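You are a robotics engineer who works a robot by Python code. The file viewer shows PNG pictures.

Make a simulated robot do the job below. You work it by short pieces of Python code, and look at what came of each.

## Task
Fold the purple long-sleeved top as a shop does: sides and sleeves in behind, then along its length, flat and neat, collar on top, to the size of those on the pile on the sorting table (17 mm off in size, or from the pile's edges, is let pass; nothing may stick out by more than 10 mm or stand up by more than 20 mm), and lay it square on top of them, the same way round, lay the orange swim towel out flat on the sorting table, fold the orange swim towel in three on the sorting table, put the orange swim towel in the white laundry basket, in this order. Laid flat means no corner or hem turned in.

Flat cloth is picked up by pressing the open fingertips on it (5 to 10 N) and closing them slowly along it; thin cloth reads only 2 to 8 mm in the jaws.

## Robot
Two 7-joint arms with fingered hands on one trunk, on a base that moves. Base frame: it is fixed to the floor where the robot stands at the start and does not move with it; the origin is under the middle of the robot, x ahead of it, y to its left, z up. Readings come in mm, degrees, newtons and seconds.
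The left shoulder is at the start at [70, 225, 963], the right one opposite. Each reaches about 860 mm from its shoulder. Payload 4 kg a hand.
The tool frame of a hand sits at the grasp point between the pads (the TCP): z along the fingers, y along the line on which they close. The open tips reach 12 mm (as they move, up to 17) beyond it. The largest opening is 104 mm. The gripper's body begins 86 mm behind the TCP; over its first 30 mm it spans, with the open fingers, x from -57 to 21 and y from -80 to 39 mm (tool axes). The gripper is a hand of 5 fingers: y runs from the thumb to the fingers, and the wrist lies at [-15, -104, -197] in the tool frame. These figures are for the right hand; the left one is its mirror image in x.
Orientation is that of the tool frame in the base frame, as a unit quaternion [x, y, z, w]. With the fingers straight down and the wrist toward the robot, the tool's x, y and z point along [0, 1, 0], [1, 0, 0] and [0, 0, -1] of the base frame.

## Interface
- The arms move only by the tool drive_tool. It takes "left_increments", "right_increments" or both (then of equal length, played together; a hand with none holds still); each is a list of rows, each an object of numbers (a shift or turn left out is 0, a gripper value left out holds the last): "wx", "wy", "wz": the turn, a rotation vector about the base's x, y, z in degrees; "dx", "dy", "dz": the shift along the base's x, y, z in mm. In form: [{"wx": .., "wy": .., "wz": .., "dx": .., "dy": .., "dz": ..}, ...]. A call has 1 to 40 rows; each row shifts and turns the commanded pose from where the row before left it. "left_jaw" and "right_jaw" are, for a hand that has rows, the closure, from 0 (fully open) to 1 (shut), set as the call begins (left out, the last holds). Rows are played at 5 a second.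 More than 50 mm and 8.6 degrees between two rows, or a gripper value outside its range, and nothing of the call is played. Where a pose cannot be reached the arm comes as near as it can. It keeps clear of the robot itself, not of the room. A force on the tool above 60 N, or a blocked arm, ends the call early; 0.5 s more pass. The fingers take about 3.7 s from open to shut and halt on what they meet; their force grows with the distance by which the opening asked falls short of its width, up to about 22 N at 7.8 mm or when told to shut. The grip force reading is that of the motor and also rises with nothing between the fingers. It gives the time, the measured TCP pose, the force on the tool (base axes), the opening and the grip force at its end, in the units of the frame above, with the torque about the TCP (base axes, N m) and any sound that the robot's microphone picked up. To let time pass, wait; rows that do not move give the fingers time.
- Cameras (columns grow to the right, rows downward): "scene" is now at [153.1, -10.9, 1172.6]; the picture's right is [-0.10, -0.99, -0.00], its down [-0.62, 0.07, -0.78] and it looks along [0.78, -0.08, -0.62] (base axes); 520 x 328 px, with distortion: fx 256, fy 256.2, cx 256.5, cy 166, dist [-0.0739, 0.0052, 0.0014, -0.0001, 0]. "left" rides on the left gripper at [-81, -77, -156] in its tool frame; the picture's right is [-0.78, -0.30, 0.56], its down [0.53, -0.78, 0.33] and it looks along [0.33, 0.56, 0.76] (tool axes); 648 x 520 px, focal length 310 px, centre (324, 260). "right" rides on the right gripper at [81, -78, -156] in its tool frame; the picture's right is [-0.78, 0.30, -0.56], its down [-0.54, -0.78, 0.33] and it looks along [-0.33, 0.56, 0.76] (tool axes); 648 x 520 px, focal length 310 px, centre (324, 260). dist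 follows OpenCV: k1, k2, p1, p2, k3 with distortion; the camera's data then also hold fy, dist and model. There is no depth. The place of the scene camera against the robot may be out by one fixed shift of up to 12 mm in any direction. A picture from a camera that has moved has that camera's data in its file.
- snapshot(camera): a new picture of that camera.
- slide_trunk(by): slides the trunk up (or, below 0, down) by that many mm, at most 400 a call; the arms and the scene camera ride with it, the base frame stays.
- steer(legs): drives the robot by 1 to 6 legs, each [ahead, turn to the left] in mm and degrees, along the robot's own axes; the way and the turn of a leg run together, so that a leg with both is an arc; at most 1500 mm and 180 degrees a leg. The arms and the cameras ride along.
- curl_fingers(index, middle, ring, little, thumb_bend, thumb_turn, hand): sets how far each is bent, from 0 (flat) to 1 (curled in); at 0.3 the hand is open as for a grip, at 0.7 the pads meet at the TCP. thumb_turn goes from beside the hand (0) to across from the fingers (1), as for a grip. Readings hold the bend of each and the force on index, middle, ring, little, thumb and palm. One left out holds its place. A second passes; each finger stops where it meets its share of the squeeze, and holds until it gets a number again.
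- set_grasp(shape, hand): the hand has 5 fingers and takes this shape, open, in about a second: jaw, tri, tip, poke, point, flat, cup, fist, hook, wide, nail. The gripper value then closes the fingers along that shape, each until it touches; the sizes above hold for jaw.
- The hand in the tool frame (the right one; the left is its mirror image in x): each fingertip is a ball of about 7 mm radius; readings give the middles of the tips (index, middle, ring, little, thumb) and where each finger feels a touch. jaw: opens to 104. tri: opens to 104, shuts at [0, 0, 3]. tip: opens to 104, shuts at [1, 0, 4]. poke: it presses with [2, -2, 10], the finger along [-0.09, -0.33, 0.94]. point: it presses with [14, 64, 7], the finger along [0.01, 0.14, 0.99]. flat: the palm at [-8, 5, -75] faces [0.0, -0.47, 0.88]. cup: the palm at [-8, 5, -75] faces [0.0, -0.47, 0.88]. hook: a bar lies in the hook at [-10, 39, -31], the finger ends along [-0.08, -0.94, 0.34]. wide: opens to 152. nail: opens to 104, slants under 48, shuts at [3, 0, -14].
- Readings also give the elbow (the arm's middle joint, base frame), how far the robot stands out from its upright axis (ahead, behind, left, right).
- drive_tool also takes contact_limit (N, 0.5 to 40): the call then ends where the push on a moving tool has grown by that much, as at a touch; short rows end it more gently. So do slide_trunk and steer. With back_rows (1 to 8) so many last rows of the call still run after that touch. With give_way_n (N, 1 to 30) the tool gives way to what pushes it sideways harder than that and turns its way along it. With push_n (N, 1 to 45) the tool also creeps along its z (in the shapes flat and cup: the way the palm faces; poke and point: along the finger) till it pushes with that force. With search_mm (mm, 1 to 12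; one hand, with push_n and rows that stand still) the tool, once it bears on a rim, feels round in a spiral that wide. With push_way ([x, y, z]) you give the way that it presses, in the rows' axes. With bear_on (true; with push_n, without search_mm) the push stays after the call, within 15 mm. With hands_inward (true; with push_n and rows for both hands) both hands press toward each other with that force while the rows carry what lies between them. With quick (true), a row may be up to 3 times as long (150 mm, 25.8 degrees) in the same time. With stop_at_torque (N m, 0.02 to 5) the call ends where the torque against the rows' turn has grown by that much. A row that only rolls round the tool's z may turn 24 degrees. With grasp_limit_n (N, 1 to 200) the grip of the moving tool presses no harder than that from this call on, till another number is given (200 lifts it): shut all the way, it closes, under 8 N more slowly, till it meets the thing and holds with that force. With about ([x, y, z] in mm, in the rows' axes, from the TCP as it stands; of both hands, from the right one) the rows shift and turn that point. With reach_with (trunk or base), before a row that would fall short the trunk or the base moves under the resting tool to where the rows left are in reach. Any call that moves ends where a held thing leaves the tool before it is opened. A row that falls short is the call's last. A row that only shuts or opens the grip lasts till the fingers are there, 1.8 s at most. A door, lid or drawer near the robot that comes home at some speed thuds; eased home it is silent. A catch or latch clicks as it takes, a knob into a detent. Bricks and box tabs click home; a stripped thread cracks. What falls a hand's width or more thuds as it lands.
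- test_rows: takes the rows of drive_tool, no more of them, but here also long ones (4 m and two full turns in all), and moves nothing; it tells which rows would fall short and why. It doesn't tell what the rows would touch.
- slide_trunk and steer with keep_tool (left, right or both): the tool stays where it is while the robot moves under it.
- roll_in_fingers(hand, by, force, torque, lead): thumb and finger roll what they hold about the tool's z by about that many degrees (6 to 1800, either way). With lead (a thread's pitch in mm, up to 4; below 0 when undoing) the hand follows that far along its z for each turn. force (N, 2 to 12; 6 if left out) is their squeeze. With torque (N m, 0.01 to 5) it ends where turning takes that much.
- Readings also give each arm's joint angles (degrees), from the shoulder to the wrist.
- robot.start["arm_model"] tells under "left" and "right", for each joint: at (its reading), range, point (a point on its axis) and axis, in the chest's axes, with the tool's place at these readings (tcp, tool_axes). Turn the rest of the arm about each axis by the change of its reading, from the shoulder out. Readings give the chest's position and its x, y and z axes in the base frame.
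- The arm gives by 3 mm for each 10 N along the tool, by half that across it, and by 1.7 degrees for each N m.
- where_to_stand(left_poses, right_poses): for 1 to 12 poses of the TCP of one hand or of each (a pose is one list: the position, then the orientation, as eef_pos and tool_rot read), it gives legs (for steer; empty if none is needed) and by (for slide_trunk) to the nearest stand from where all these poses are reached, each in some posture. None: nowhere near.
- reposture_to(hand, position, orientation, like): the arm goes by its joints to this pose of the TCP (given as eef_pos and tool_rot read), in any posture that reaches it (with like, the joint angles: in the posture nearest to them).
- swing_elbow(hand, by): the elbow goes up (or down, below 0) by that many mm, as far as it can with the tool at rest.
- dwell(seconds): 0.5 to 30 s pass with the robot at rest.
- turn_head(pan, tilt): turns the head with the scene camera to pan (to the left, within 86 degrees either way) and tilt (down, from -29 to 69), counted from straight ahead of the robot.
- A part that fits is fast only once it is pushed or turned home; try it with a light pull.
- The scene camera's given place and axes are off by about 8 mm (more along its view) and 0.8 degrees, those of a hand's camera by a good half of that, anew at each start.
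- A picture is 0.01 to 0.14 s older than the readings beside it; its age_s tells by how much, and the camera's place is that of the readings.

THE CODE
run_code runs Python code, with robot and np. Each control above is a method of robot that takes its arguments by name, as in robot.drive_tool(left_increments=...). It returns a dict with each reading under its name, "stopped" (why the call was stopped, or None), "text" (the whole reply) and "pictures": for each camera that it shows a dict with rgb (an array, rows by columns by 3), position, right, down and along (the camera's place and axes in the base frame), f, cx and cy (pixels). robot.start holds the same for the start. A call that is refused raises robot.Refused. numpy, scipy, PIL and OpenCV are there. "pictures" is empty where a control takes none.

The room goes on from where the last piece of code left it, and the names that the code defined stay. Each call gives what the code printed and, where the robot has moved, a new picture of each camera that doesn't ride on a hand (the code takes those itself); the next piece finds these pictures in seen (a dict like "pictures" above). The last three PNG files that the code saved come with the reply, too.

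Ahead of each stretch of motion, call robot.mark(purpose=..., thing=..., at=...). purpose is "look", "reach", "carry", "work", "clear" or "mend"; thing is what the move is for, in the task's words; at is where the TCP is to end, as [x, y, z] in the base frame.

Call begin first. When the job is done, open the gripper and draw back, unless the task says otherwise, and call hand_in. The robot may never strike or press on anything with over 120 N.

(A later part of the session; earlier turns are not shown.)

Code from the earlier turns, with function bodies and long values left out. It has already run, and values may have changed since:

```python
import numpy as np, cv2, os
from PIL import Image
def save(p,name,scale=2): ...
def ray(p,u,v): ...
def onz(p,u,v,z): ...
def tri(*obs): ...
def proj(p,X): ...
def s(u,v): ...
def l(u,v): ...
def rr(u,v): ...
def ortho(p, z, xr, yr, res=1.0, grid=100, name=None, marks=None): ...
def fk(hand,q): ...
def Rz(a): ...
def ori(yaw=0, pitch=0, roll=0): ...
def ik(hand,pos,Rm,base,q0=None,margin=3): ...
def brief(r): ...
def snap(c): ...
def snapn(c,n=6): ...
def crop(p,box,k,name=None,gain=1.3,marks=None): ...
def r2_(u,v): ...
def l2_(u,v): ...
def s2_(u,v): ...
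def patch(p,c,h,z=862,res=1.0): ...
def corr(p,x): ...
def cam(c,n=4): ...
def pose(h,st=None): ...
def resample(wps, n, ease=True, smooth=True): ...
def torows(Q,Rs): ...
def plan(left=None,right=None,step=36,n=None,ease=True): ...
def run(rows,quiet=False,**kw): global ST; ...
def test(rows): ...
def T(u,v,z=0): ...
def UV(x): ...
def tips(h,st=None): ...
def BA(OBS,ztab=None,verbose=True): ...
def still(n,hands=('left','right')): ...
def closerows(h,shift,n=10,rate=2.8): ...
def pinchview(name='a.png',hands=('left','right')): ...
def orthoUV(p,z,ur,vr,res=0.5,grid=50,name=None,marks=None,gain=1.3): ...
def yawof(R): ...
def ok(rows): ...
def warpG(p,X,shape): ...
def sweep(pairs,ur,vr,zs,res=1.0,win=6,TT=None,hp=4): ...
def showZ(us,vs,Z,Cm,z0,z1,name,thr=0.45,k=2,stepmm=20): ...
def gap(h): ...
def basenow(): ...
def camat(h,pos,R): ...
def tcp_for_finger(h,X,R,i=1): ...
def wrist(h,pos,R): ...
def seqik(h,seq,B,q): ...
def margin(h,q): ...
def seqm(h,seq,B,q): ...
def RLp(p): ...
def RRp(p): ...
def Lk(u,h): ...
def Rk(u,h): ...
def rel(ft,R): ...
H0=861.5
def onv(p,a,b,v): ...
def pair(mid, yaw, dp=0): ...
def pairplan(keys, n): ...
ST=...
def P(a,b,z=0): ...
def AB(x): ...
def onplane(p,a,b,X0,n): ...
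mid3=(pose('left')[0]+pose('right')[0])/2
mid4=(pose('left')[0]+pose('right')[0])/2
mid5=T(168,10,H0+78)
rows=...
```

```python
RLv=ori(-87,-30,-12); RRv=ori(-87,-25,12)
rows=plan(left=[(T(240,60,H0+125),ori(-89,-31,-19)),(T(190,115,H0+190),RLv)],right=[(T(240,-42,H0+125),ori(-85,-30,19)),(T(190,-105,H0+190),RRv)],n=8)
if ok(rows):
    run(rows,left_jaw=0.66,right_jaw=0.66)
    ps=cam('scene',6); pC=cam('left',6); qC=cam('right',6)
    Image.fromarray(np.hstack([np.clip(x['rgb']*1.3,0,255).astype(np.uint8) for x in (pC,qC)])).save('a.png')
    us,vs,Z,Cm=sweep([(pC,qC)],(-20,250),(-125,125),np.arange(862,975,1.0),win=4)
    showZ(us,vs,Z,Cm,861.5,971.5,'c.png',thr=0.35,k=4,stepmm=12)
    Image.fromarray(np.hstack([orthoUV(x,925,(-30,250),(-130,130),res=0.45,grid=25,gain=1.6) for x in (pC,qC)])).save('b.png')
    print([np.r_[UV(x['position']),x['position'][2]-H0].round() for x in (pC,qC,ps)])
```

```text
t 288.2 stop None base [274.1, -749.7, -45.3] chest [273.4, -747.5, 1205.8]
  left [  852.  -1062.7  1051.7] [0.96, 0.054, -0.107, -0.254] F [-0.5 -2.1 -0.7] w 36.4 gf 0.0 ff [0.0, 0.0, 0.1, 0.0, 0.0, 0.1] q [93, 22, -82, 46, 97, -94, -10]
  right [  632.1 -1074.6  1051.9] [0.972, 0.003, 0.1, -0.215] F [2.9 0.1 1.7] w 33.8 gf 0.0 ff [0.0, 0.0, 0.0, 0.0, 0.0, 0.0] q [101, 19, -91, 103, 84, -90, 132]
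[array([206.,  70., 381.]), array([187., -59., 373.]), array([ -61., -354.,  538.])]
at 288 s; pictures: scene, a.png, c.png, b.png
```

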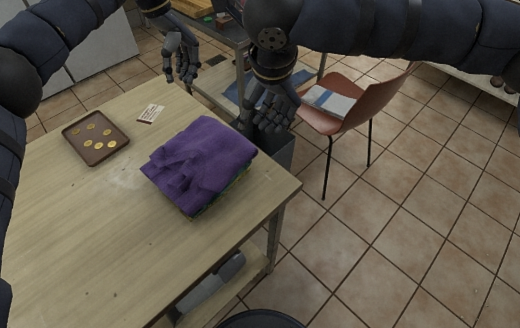

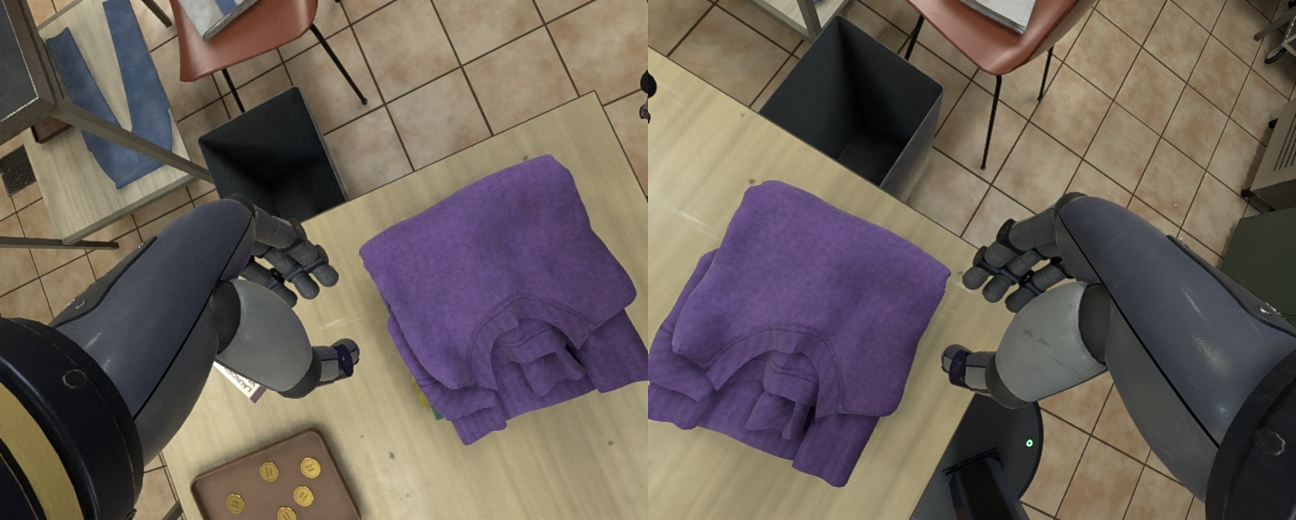

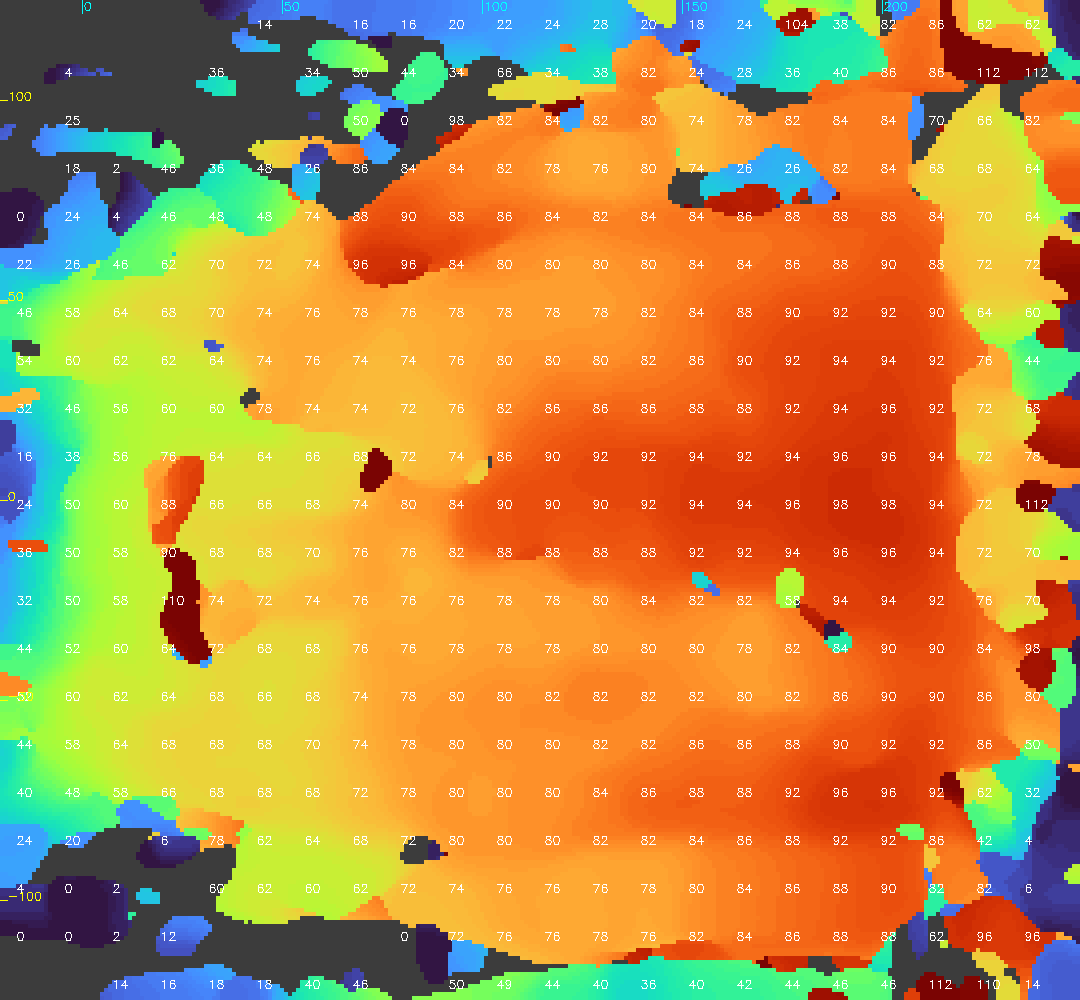

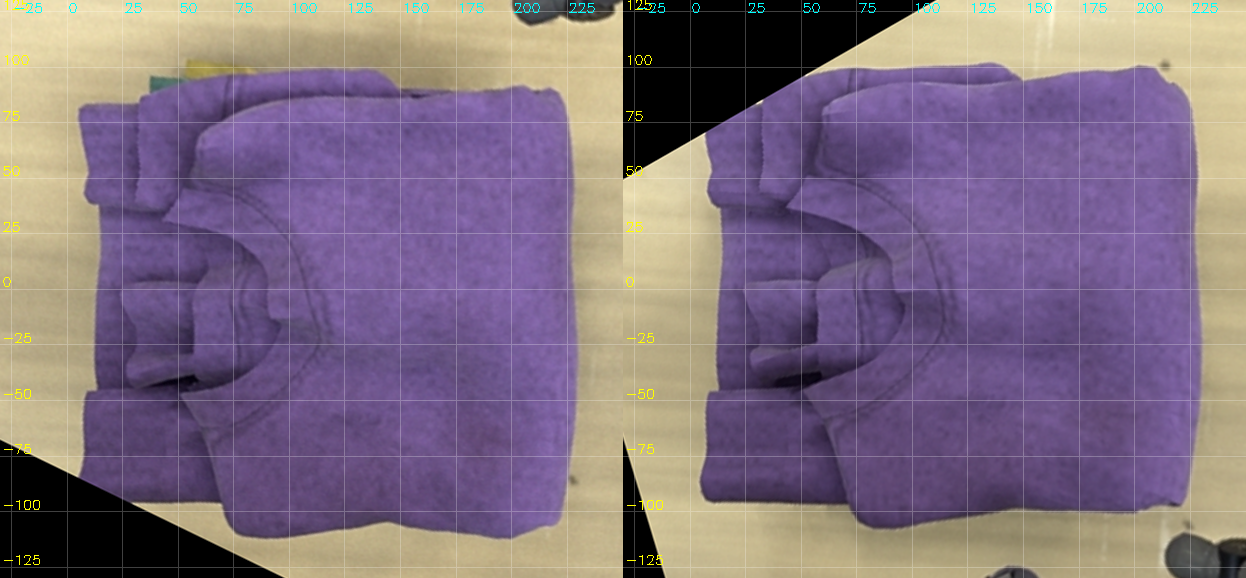

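```python
crop(pC,(380,280,560,460),6,'b.png',gain=1.8)
ftL=np.array(ST['left_fingertips']); ftR=np.array(ST['right_fingertips'])
RLs=ori(-112,12,0); RLp_=ori(-112,1,0); RRp_=ori(-62,1,0)
def Lth(a,b,h,R): return (T(a,b,H0+h+7)-R@ftL[4],R)
robot.mark(purpose='mend',thing='purple long-sleeved top',at=Lth(74,76,78,RLs)[0].tolist())
r1=plan(left=[(T(125,75,H0+150),ori(-104,0,-4)),Lth(74,38,100,RLs),Lth(74,40,80,RLs)],right=[(T(150,-125,H0+170),ori(-72,-10,5)),(T(112,-125,H0+140),RRp_)],n=12)
if ok(r1):
    run(r1,quiet=True)
    r2=plan(left=[Lth(74,62,79,RLs),Lth(74,80,78,RLs),Lth(74,84,92,ori(-112,6,0))],n=8,ease=False)
    if ok(r2): run(r2)
    ps=cam('scene',4); pB=cam('left'); qB=cam('right')
    Image.fromarray(np.hstack([np.clip(x['rgb']*1.5,0,255).astype(np.uint8) for x in (pB,qB)])).save('a.png')
    Image.fromarray(np.hstack([orthoUV(x,938,(-10,200),(-130,130),res=0.4,grid=25,gain=1.7) for x in (pB,qB)])).save('c.png')
```

```text
t 293.0 stop None base [274.1, -749.7, -45.3] chest [273.6, -747.6, 1206.3]
  left [ 804.6 -973.6  966.6] [0.98, -0.19, -0.011, 0.05] F [-1.2 -1.5  0.4] w 36.4 gf 0.0 ff [0.0, 0.0, 0.0, 0.0, 0.0, 0.0] q [68, 61, -71, 99, 105, -56, -38]
  right [ 608.7 -998.6 1001.3] [0.97, 0.244, 0.0, 0.007] F [2.8 0.3 0.6] w 33.8 gf 0.0 ff [0.0, 0.0, 0.0, 0.1, 0.0, 0.1] q [105, 0, -103, 114, 70, -96, 130]
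at 293 s; pictures: scene, b.png, a.png, c.png
```

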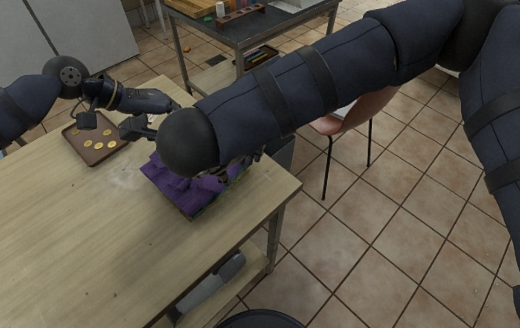

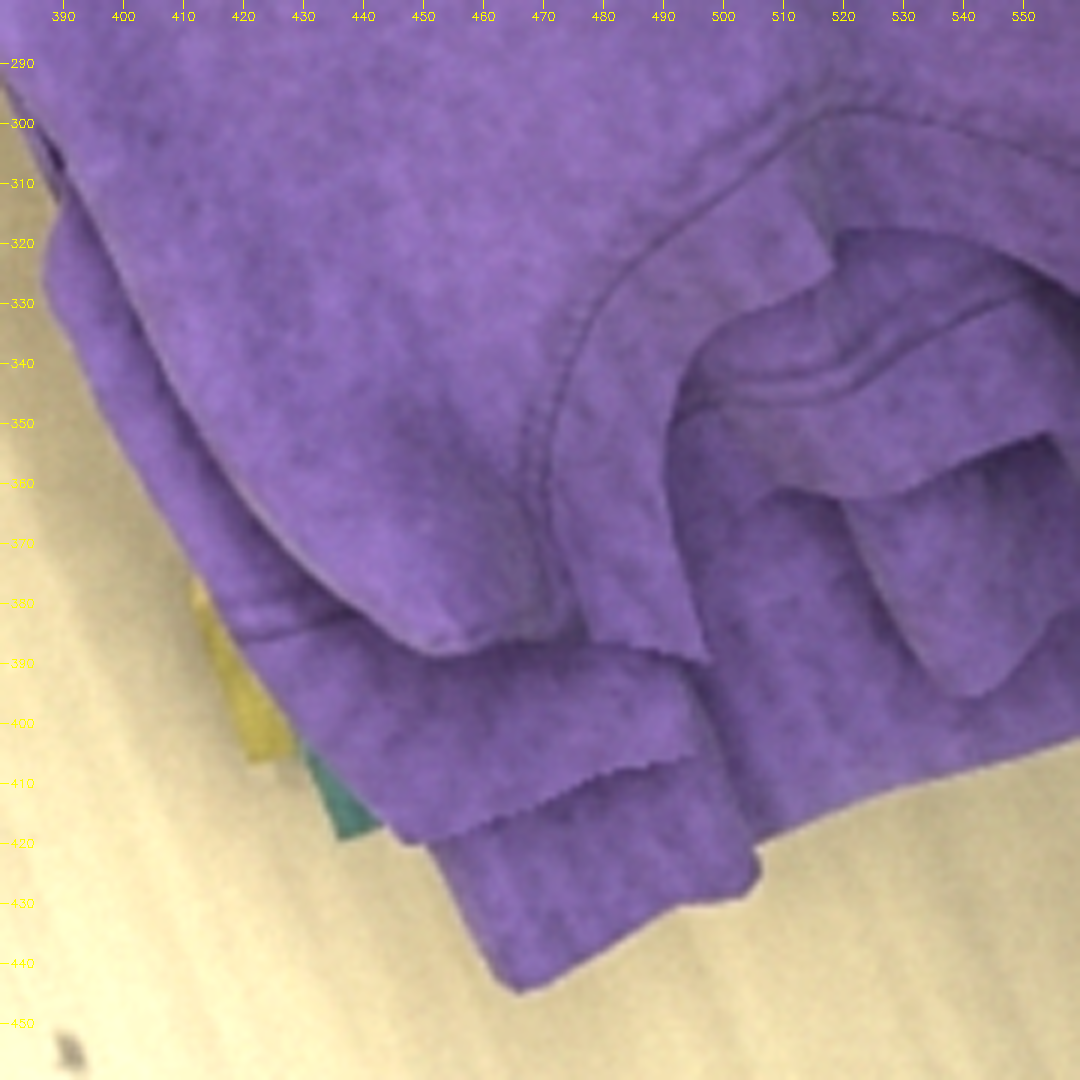

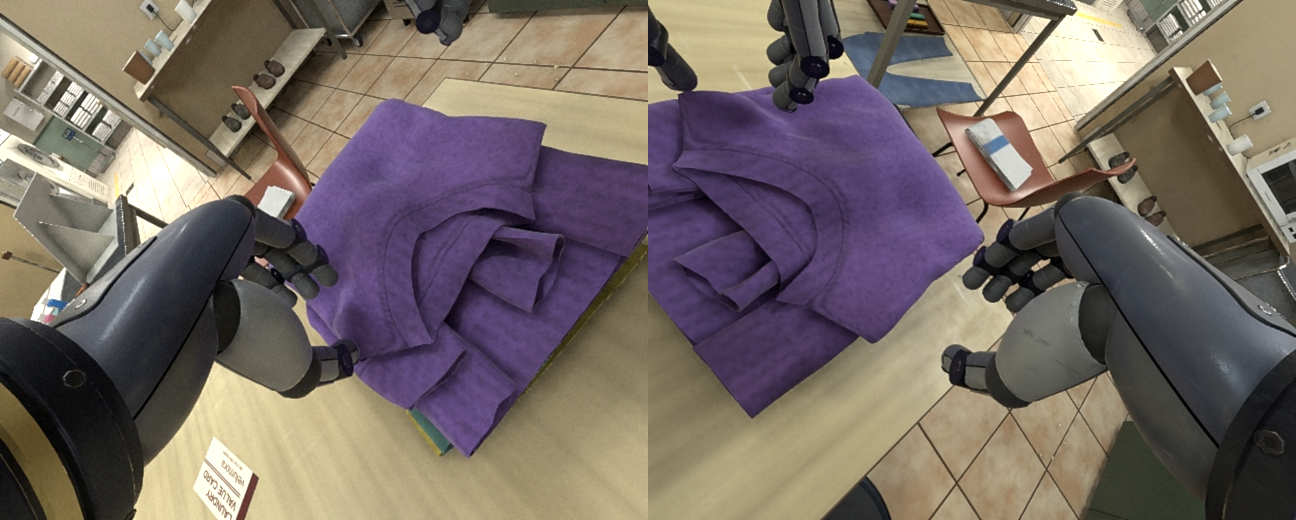

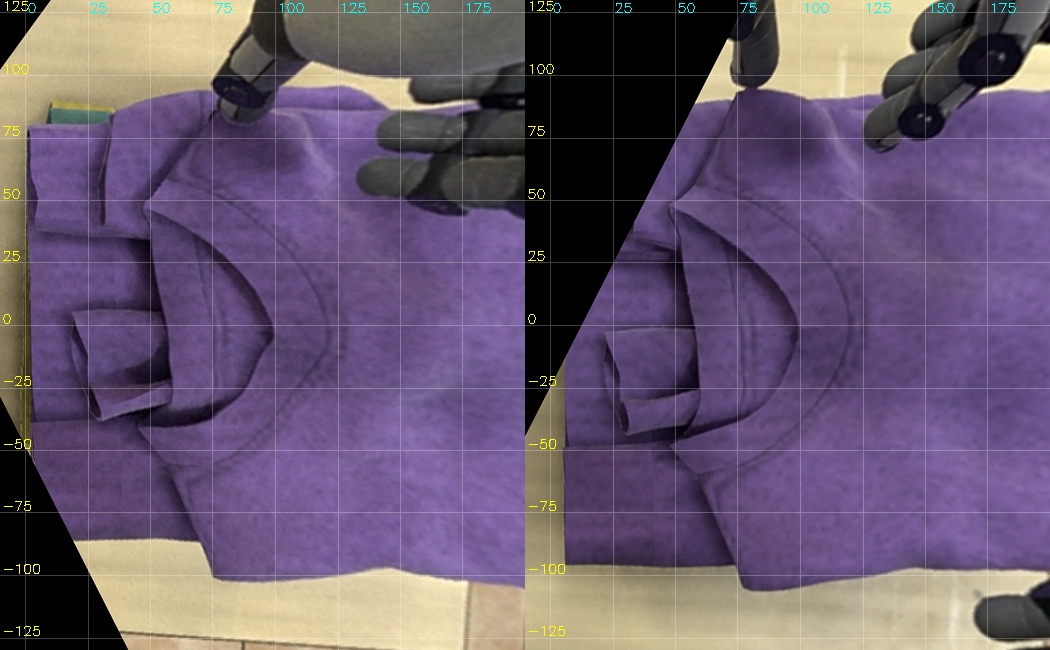

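```python
for nm,o in (('far corner',[(pB,358,357),(qB,679-648,93)]),('far tip',[(pB,432,343),(qB,672-648,166)]),('near tip',[(pB,534,224),(qB,778-648,301)]),('near corner',[(pB,545,124),(qB,873-648,344)])):
    X,e=tri(*o); print(nm,UV(X).round(),(X[2]-H0).round(),e)
us,vs,Z,Cm=sweep([(pB,qB)],(-20,250),(-125,125),np.arange(900,975,1.0),win=4)
showZ(us,vs,Z,Cm,861.5+40,971.5,'c.png',thr=0.35,k=4,stepmm=12)
print(UV(tips('left')).round().tolist(),(tips('left')[:,2]-H0).round().tolist())
```

```text
far corner [71. 82.] 90.0 [0.2, 0.2]
far tip [48. 48.] 76.0 [0.3, 0.3]
near tip [ 52. -47.] 57.0 [0.7, 0.7]
near corner [  80. -107.] 69.0 [0.0, 0.0]
[[117.0, 57.0], [125.0, 71.0], [132.0, 87.0], [139.0, 101.0], [74.0, 84.0]] [104.0, 104.0, 108.0, 119.0, 100.0]
at 293 s; pictures: c.png
```

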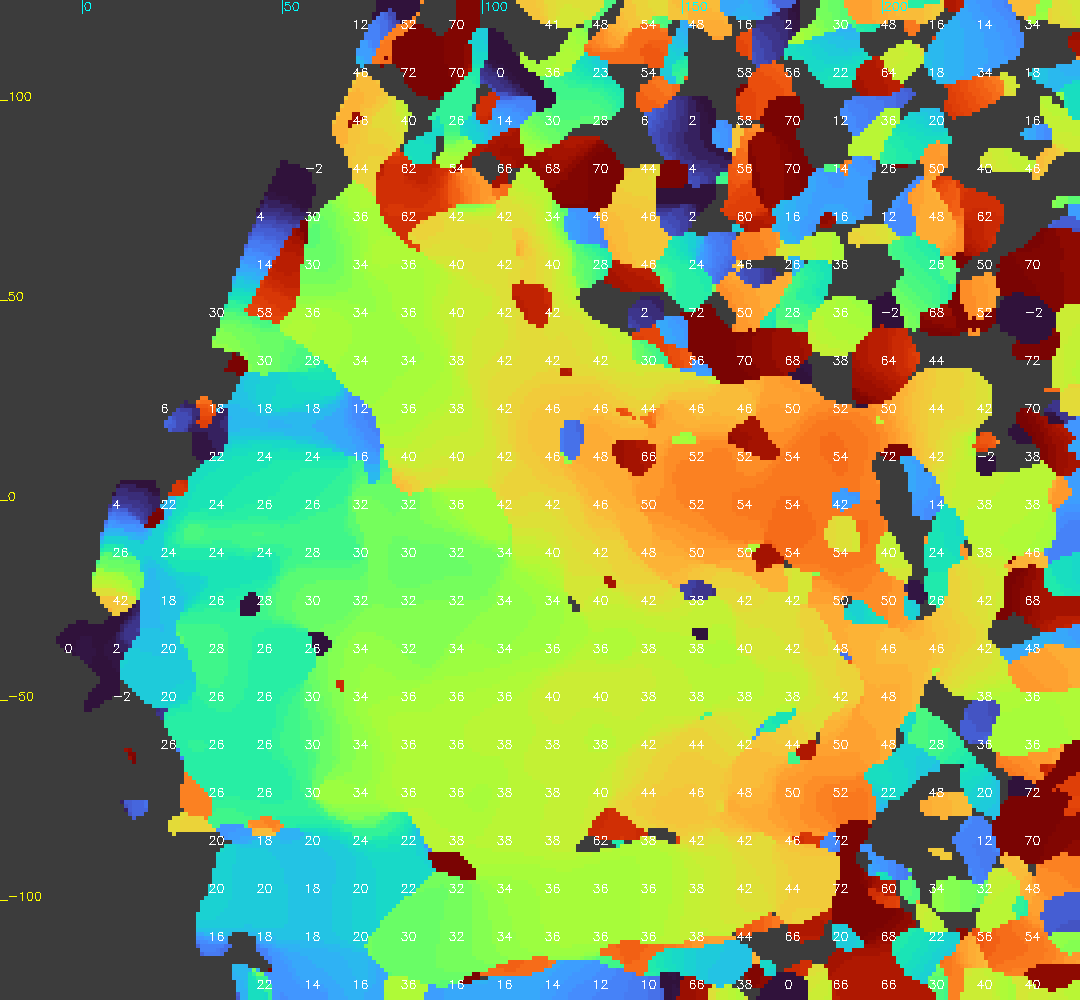

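```python
robot.mark(purpose='work',thing='purple long-sleeved top',at=T(80,-65,H0+88).tolist())
RLp_=ori(-111,1,0); RRp_=ori(-63,1,0)
tL=T(102,62,H0+92); tR=T(110,-76,H0+88)
print(np.linalg.norm(camat('left',tL,RLp_)['position']-camat('right',tR,RRp_)['position']))
RLp_=ori(-116,1,0); RRp_=ori(-58,1,0)
print(np.linalg.norm(camat('left',tL,RLp_)['position']-camat('right',tR,RRp_)['position']))
print(UV(tL+ftL@RLp_.T).round().tolist(),UV(tR+ftR@RRp_.T).round().tolist())
rows=plan(left=[(T(102,63,H0+104),RLp_),(tL,RLp_)],right=[(T(110,-82,H0+108),RRp_),(tR,RRp_)],n=6)
if ok(rows):
    run(rows,quiet=True)
    r=[dict(dz=-3.0),dict(dz=-3.0)]+[dict(dx=0.0)]*4
    run(dict(left_increments=r,right_increments=r),push_n=5.5)
    run(dict(left_increments=closerows('left',0),right_increments=closerows('right',0)),left_jaw=1,right_jaw=1,push_n=5.5)
    print(gap('left'),gap('right'))
    pB=cam('left'); qB=cam('right')
    Image.fromarray(np.hstack([np.clip(x['rgb']*1.5,0,255).astype(np.uint8) for x in (pB,qB)])).save('a.png')
```

```text
56.37567851306227
75.10474225902304
[[120.0, 45.0], [129.0, 59.0], [137.0, 73.0], [147.0, 87.0], [79.0, 75.0]] [[129.0, -59.0], [137.0, -74.0], [145.0, -88.0], [154.0, -101.0], [88.0, -88.0]]
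t 296.2 stop None base [274.1, -749.7, -45.3] chest [273.5, -747.4, 1206.5]
  left [ 794.1 -978.4  937.2] [0.975, -0.222, -0.002, 0.012] F [ 0.4 -1.3  1.7] w 34.8 gf 0.1 ff [0.1, 0.0, 0.1, 0.0, 0.0, 0.0] q [68, 57, -73, 97, 101, -58, -39]
  right [ 657.1 -993.9  941.3] [0.962, 0.274, 0.002, 0.009] F [ 0.1 -0.1  2.3] w 33.8 gf 0.0 ff [0.0, 0.0, 0.0, 0.1, 0.0, 0.0] q [90, -3, -102, 102, 54, -97, 120]
t 300.8 stop None base [274.1, -749.7, -45.3] chest [272.8, -747.0, 1206.5]
  left [ 793.1 -978.6  934.1] [0.975, -0.223, -0.001, 0.014] F [-2.8 -1.4  5.3] w 0.0 gf 21.5 ff [0.0, 0.0, 0.0, 0.0, 0.1, 0.1] q [68, 57, -73, 97, 101, -57, -39]
  right [ 657.1 -993.4  933.4] [0.961, 0.275, 0.002, 0.008] F [1.6 0.9 4.8] w 0.0 gf 21.7 ff [0.0, 0.1, 0.0, 0.0, 0.2, 0.0] q [89, -3, -103, 102, 53, -97, 120]
13.5 13.1
at 301 s; pictures: scene, a.png
```

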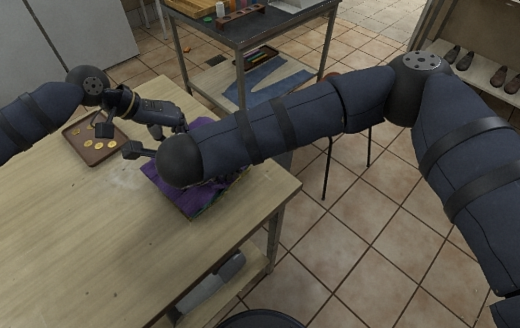

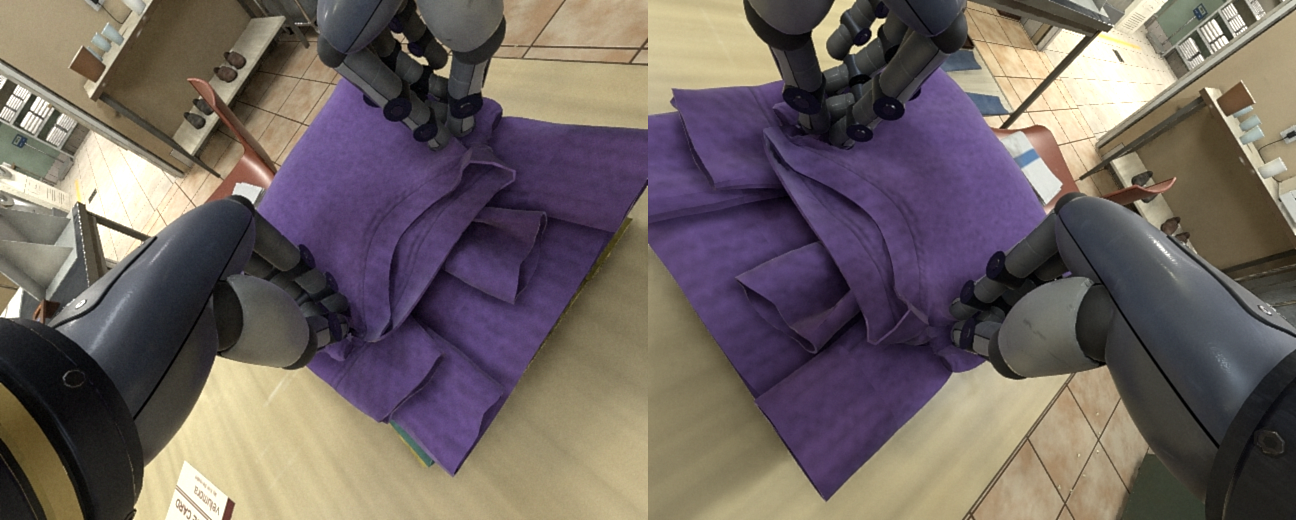

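```python
rows=plan(left=[(T(101,62,H0+92),RLp_),(T(90,62,H0+100),RLp_),(T(79,62,H0+98),RLp_)],right=[(T(109,-74,H0+92),RRp_),(T(98,-69,H0+100),RRp_),(T(87,-65,H0+98),RRp_)],n=7)
if ok(rows):
    run(rows); print(gap('left'),gap('right'))
    pB=cam('left'); qB=cam('right'); ps=cam('scene',4)
    Image.fromarray(np.hstack([np.clip(x['rgb']*1.5,0,255).astype(np.uint8) for x in (pB,qB)])).save('a.png')
    crop(ps,(120,100,280,250),7,'s.png',gain=2.0)
    Image.fromarray(np.hstack([orthoUV(x,925,(-20,250),(-130,130),res=0.45,grid=25,gain=1.7) for x in (pB,qB)])).save('c.png')
```

```text
t 302.6 stop None base [274.1, -749.7, -45.3] chest [273.8, -747.2, 1205.2]
  left [ 794.4 -955.5  956.9] [0.975, -0.223, 0.0, 0.004] F [ 0.4 -3.3  0.9] w 0.0 gf 22.0 ff [0.0, 0.1, 0.1, 0.0, 0.1, 0.1] q [69, 61, -72, 101, 102, -60, -38]
  right [ 666.9 -970.4  956.9] [0.962, 0.274, 0.001, 0.009] F [ 2.4 -0.6  1.2] w 0.0 gf 22.3 ff [0.0, 0.0, 0.0, 0.0, 0.1, 0.0] q [85, -6, -95, 100, 51, -104, 116]
14.6 11.7
at 303 s; pictures: scene, a.png, s.png, c.png
```

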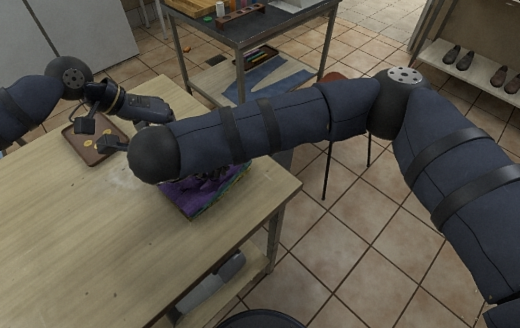

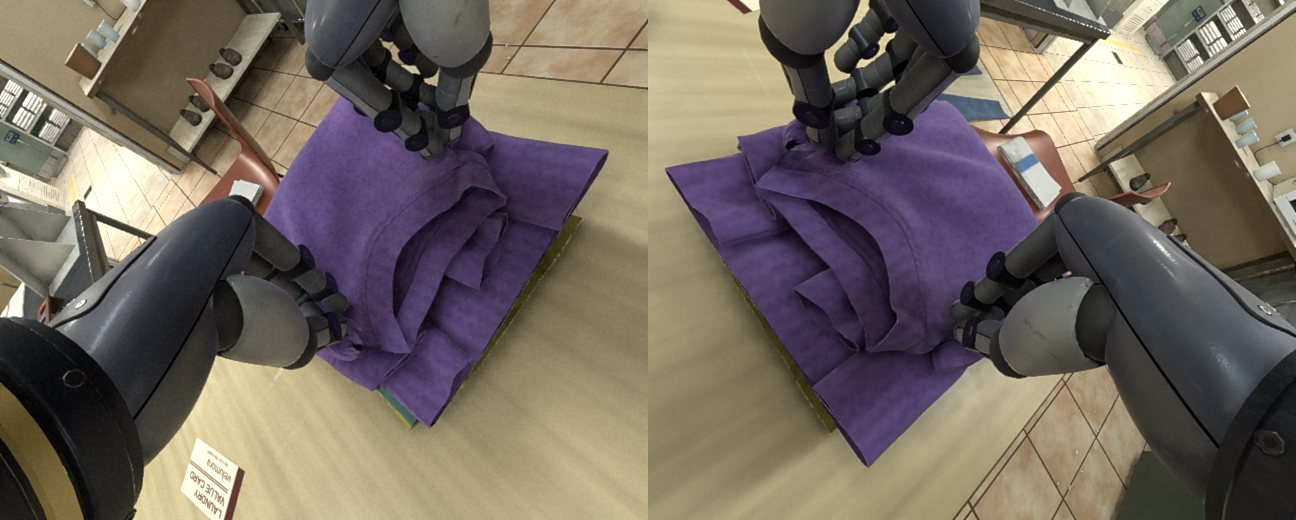

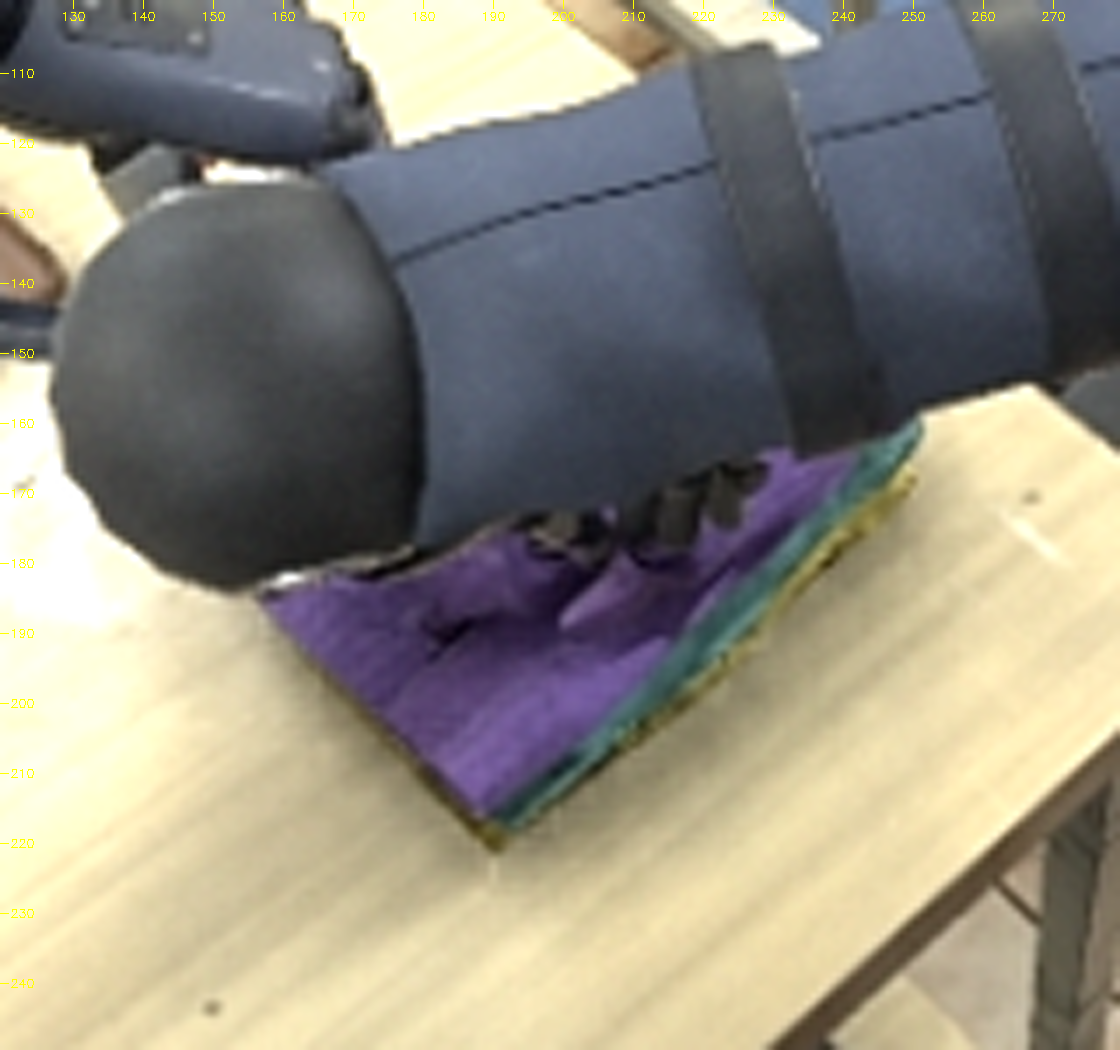

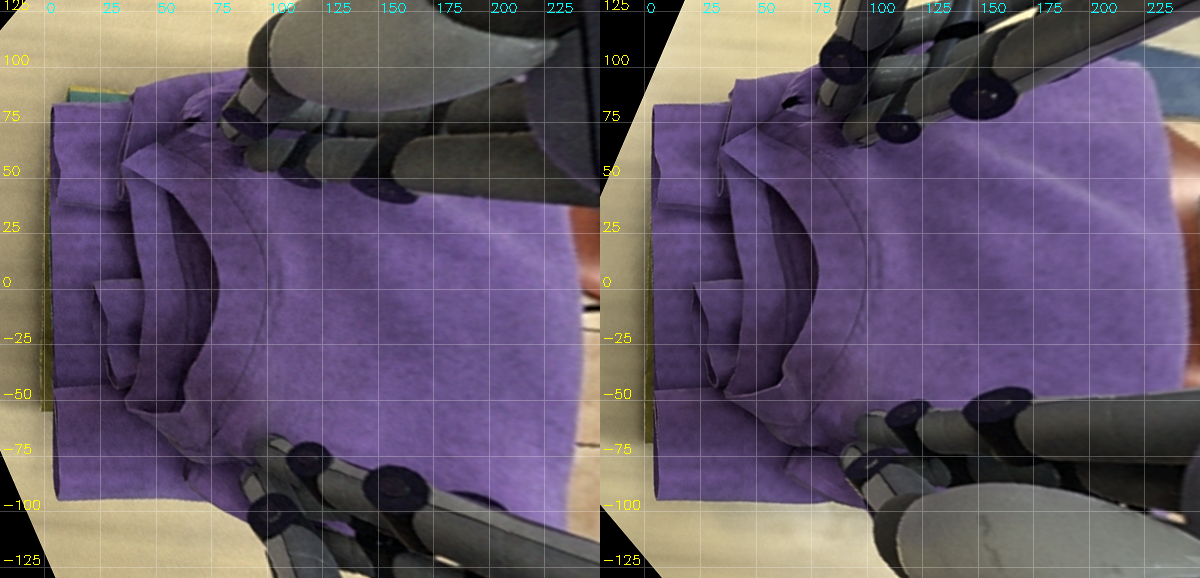

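```python
rows=plan(left=[(T(73,61,H0+93),RLp_),(T(72,61,H0+84),RLp_)],right=[(T(81,-65,H0+92),RRp_),(T(80,-65,H0+81),RRp_)],n=4)
if ok(rows):
    run(rows,quiet=True)
    robot.mark(purpose='clear',thing='purple long-sleeved top',at=T(90,110,H0+200).tolist())
    run(dict(left_increments=closerows('left',-14,n=8,rate=2.4),right_increments=closerows('right',-14,n=8,rate=2.4)),left_jaw=0.66,right_jaw=0.66)
    RLv=ori(-100,-12,-8); RRv=ori(-74,-12,8)
    rows=plan(left=[(T(58,70,H0+115),RLp_),(T(120,120,H0+195),RLv)],right=[(T(66,-74,H0+115),RRp_),(T(130,-115,H0+195),RRv)],n=8)
    if ok(rows): run(rows)
    ps=cam('scene',6); pC=cam('left',6); qC=cam('right',6)
    Image.fromarray(np.hstack([np.clip(x['rgb']*1.3,0,255).astype(np.uint8) for x in (pC,qC)])).save('a.png')
    us,vs,Z,Cm=sweep([(pC,qC)],(-20,250),(-125,125),np.arange(900,975,1.0),win=4)
    showZ(us,vs,Z,Cm,911.5,966.5,'c.png',thr=0.35,k=4,stepmm=12)
    Image.fromarray(np.hstack([orthoUV(x,930,(-30,250),(-130,130),res=0.45,grid=25,gain=1.6) for x in (pC,qC)])).save('b.png')
    print([np.r_[UV(x['position']),x['position'][2]-H0].round() for x in (pC,qC,ps)])
```

```text
t 305.5 stop None base [274.1, -749.7, -45.3] chest [273.7, -747.4, 1205.1]
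  left [ 798.  -935.9  944.5] [0.974, -0.228, -0.003, 0.008] F [-2.6 -2.3  1.2] w 36.0 gf 0.1 ff [0.0, 0.0, 0.1, 0.0, 0.0, 0.0] q [67, 64, -71, 102, 104, -59, -42]
  right [ 658.1 -952.2  942. ] [0.962, 0.274, 0.002, 0.009] F [ 1.1 -0.8  1.1] w 36.0 gf 0.1 ff [0.1, 0.0, 0.0, 0.0, 0.0, 0.0] q [83, -8, -97, 101, 49, -106, 119]
t 308.3 stop None base [274.1, -749.7, -45.3] chest [273.7, -747.3, 1205.1]
  left [ 852.8 -994.2 1056.8] [0.989, -0.078, -0.06, -0.108] F [-1.6 -1.   1.1] w 36.0 gf 0.0 ff [0.1, 0.0, 0.1, 0.0, 0.0, 0.0] q [87, 46, -74, 78, 101, -83, -20]
  right [  619.4 -1016.1  1056.6] [0.983, 0.134, 0.057, -0.111] F [0.7 0.5 1.5] w 36.0 gf 0.0 ff [0.0, 0.1, 0.0, 0.0, 0.1, 0.1] q [103, 10, -91, 110, 78, -97, 131]
[array([ 65.,  74., 378.]), array([ 74., -69., 369.]), array([ -61., -354.,  537.])]
at 308 s; pictures: scene, a.png, c.png, b.png
```

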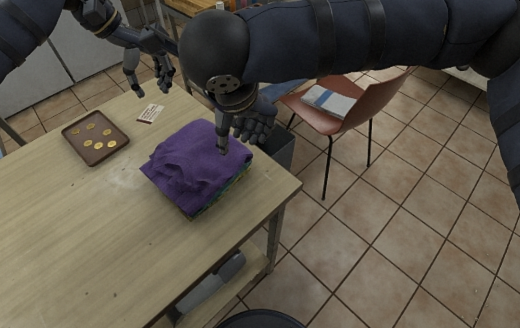

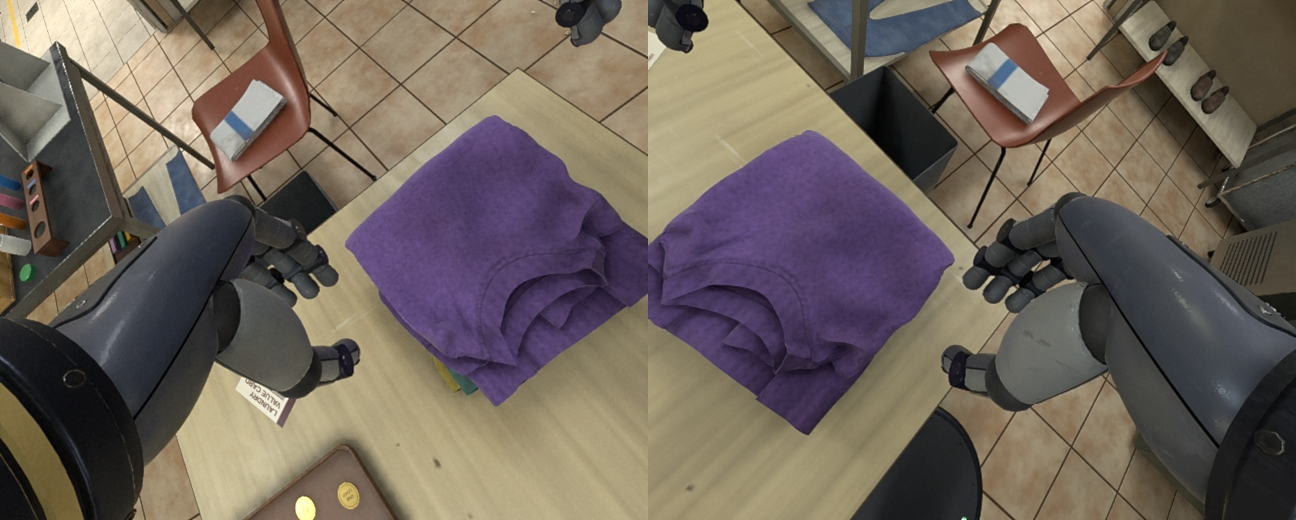

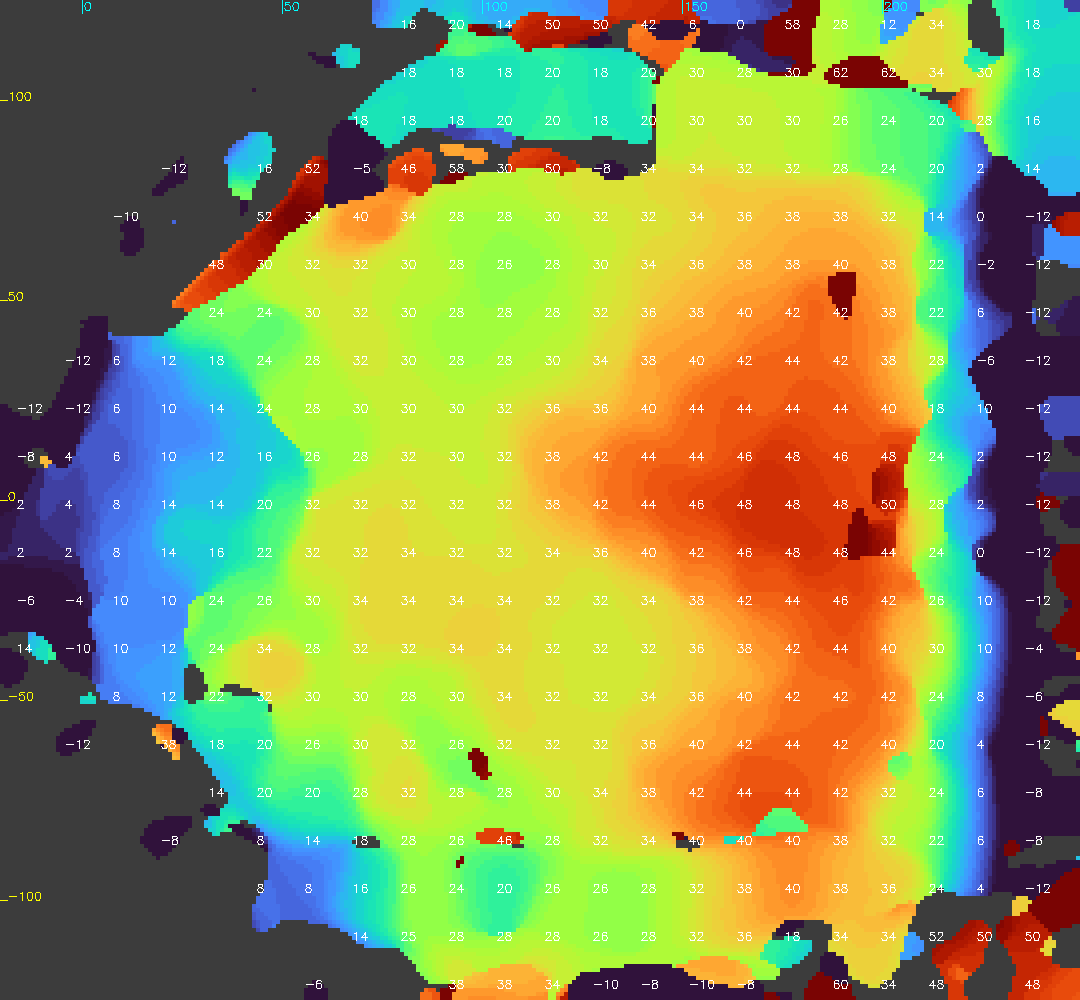

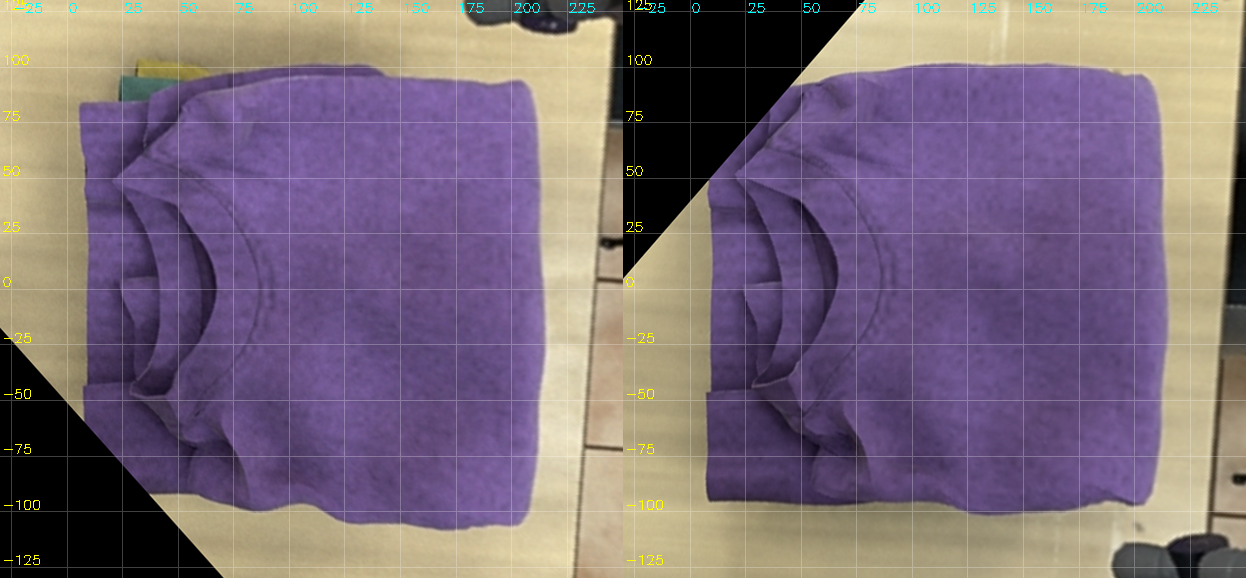

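```python
crop(ps,(130,110,270,230),8,'s.png',gain=2.0)
crop(pC,(400,220,648,420),5,'a.png',gain=1.9)
crop(qC,(0,220,260,450),5,'b.png',gain=1.9)
```

```text
at 308 s; pictures: s.png, a.png, b.png
```

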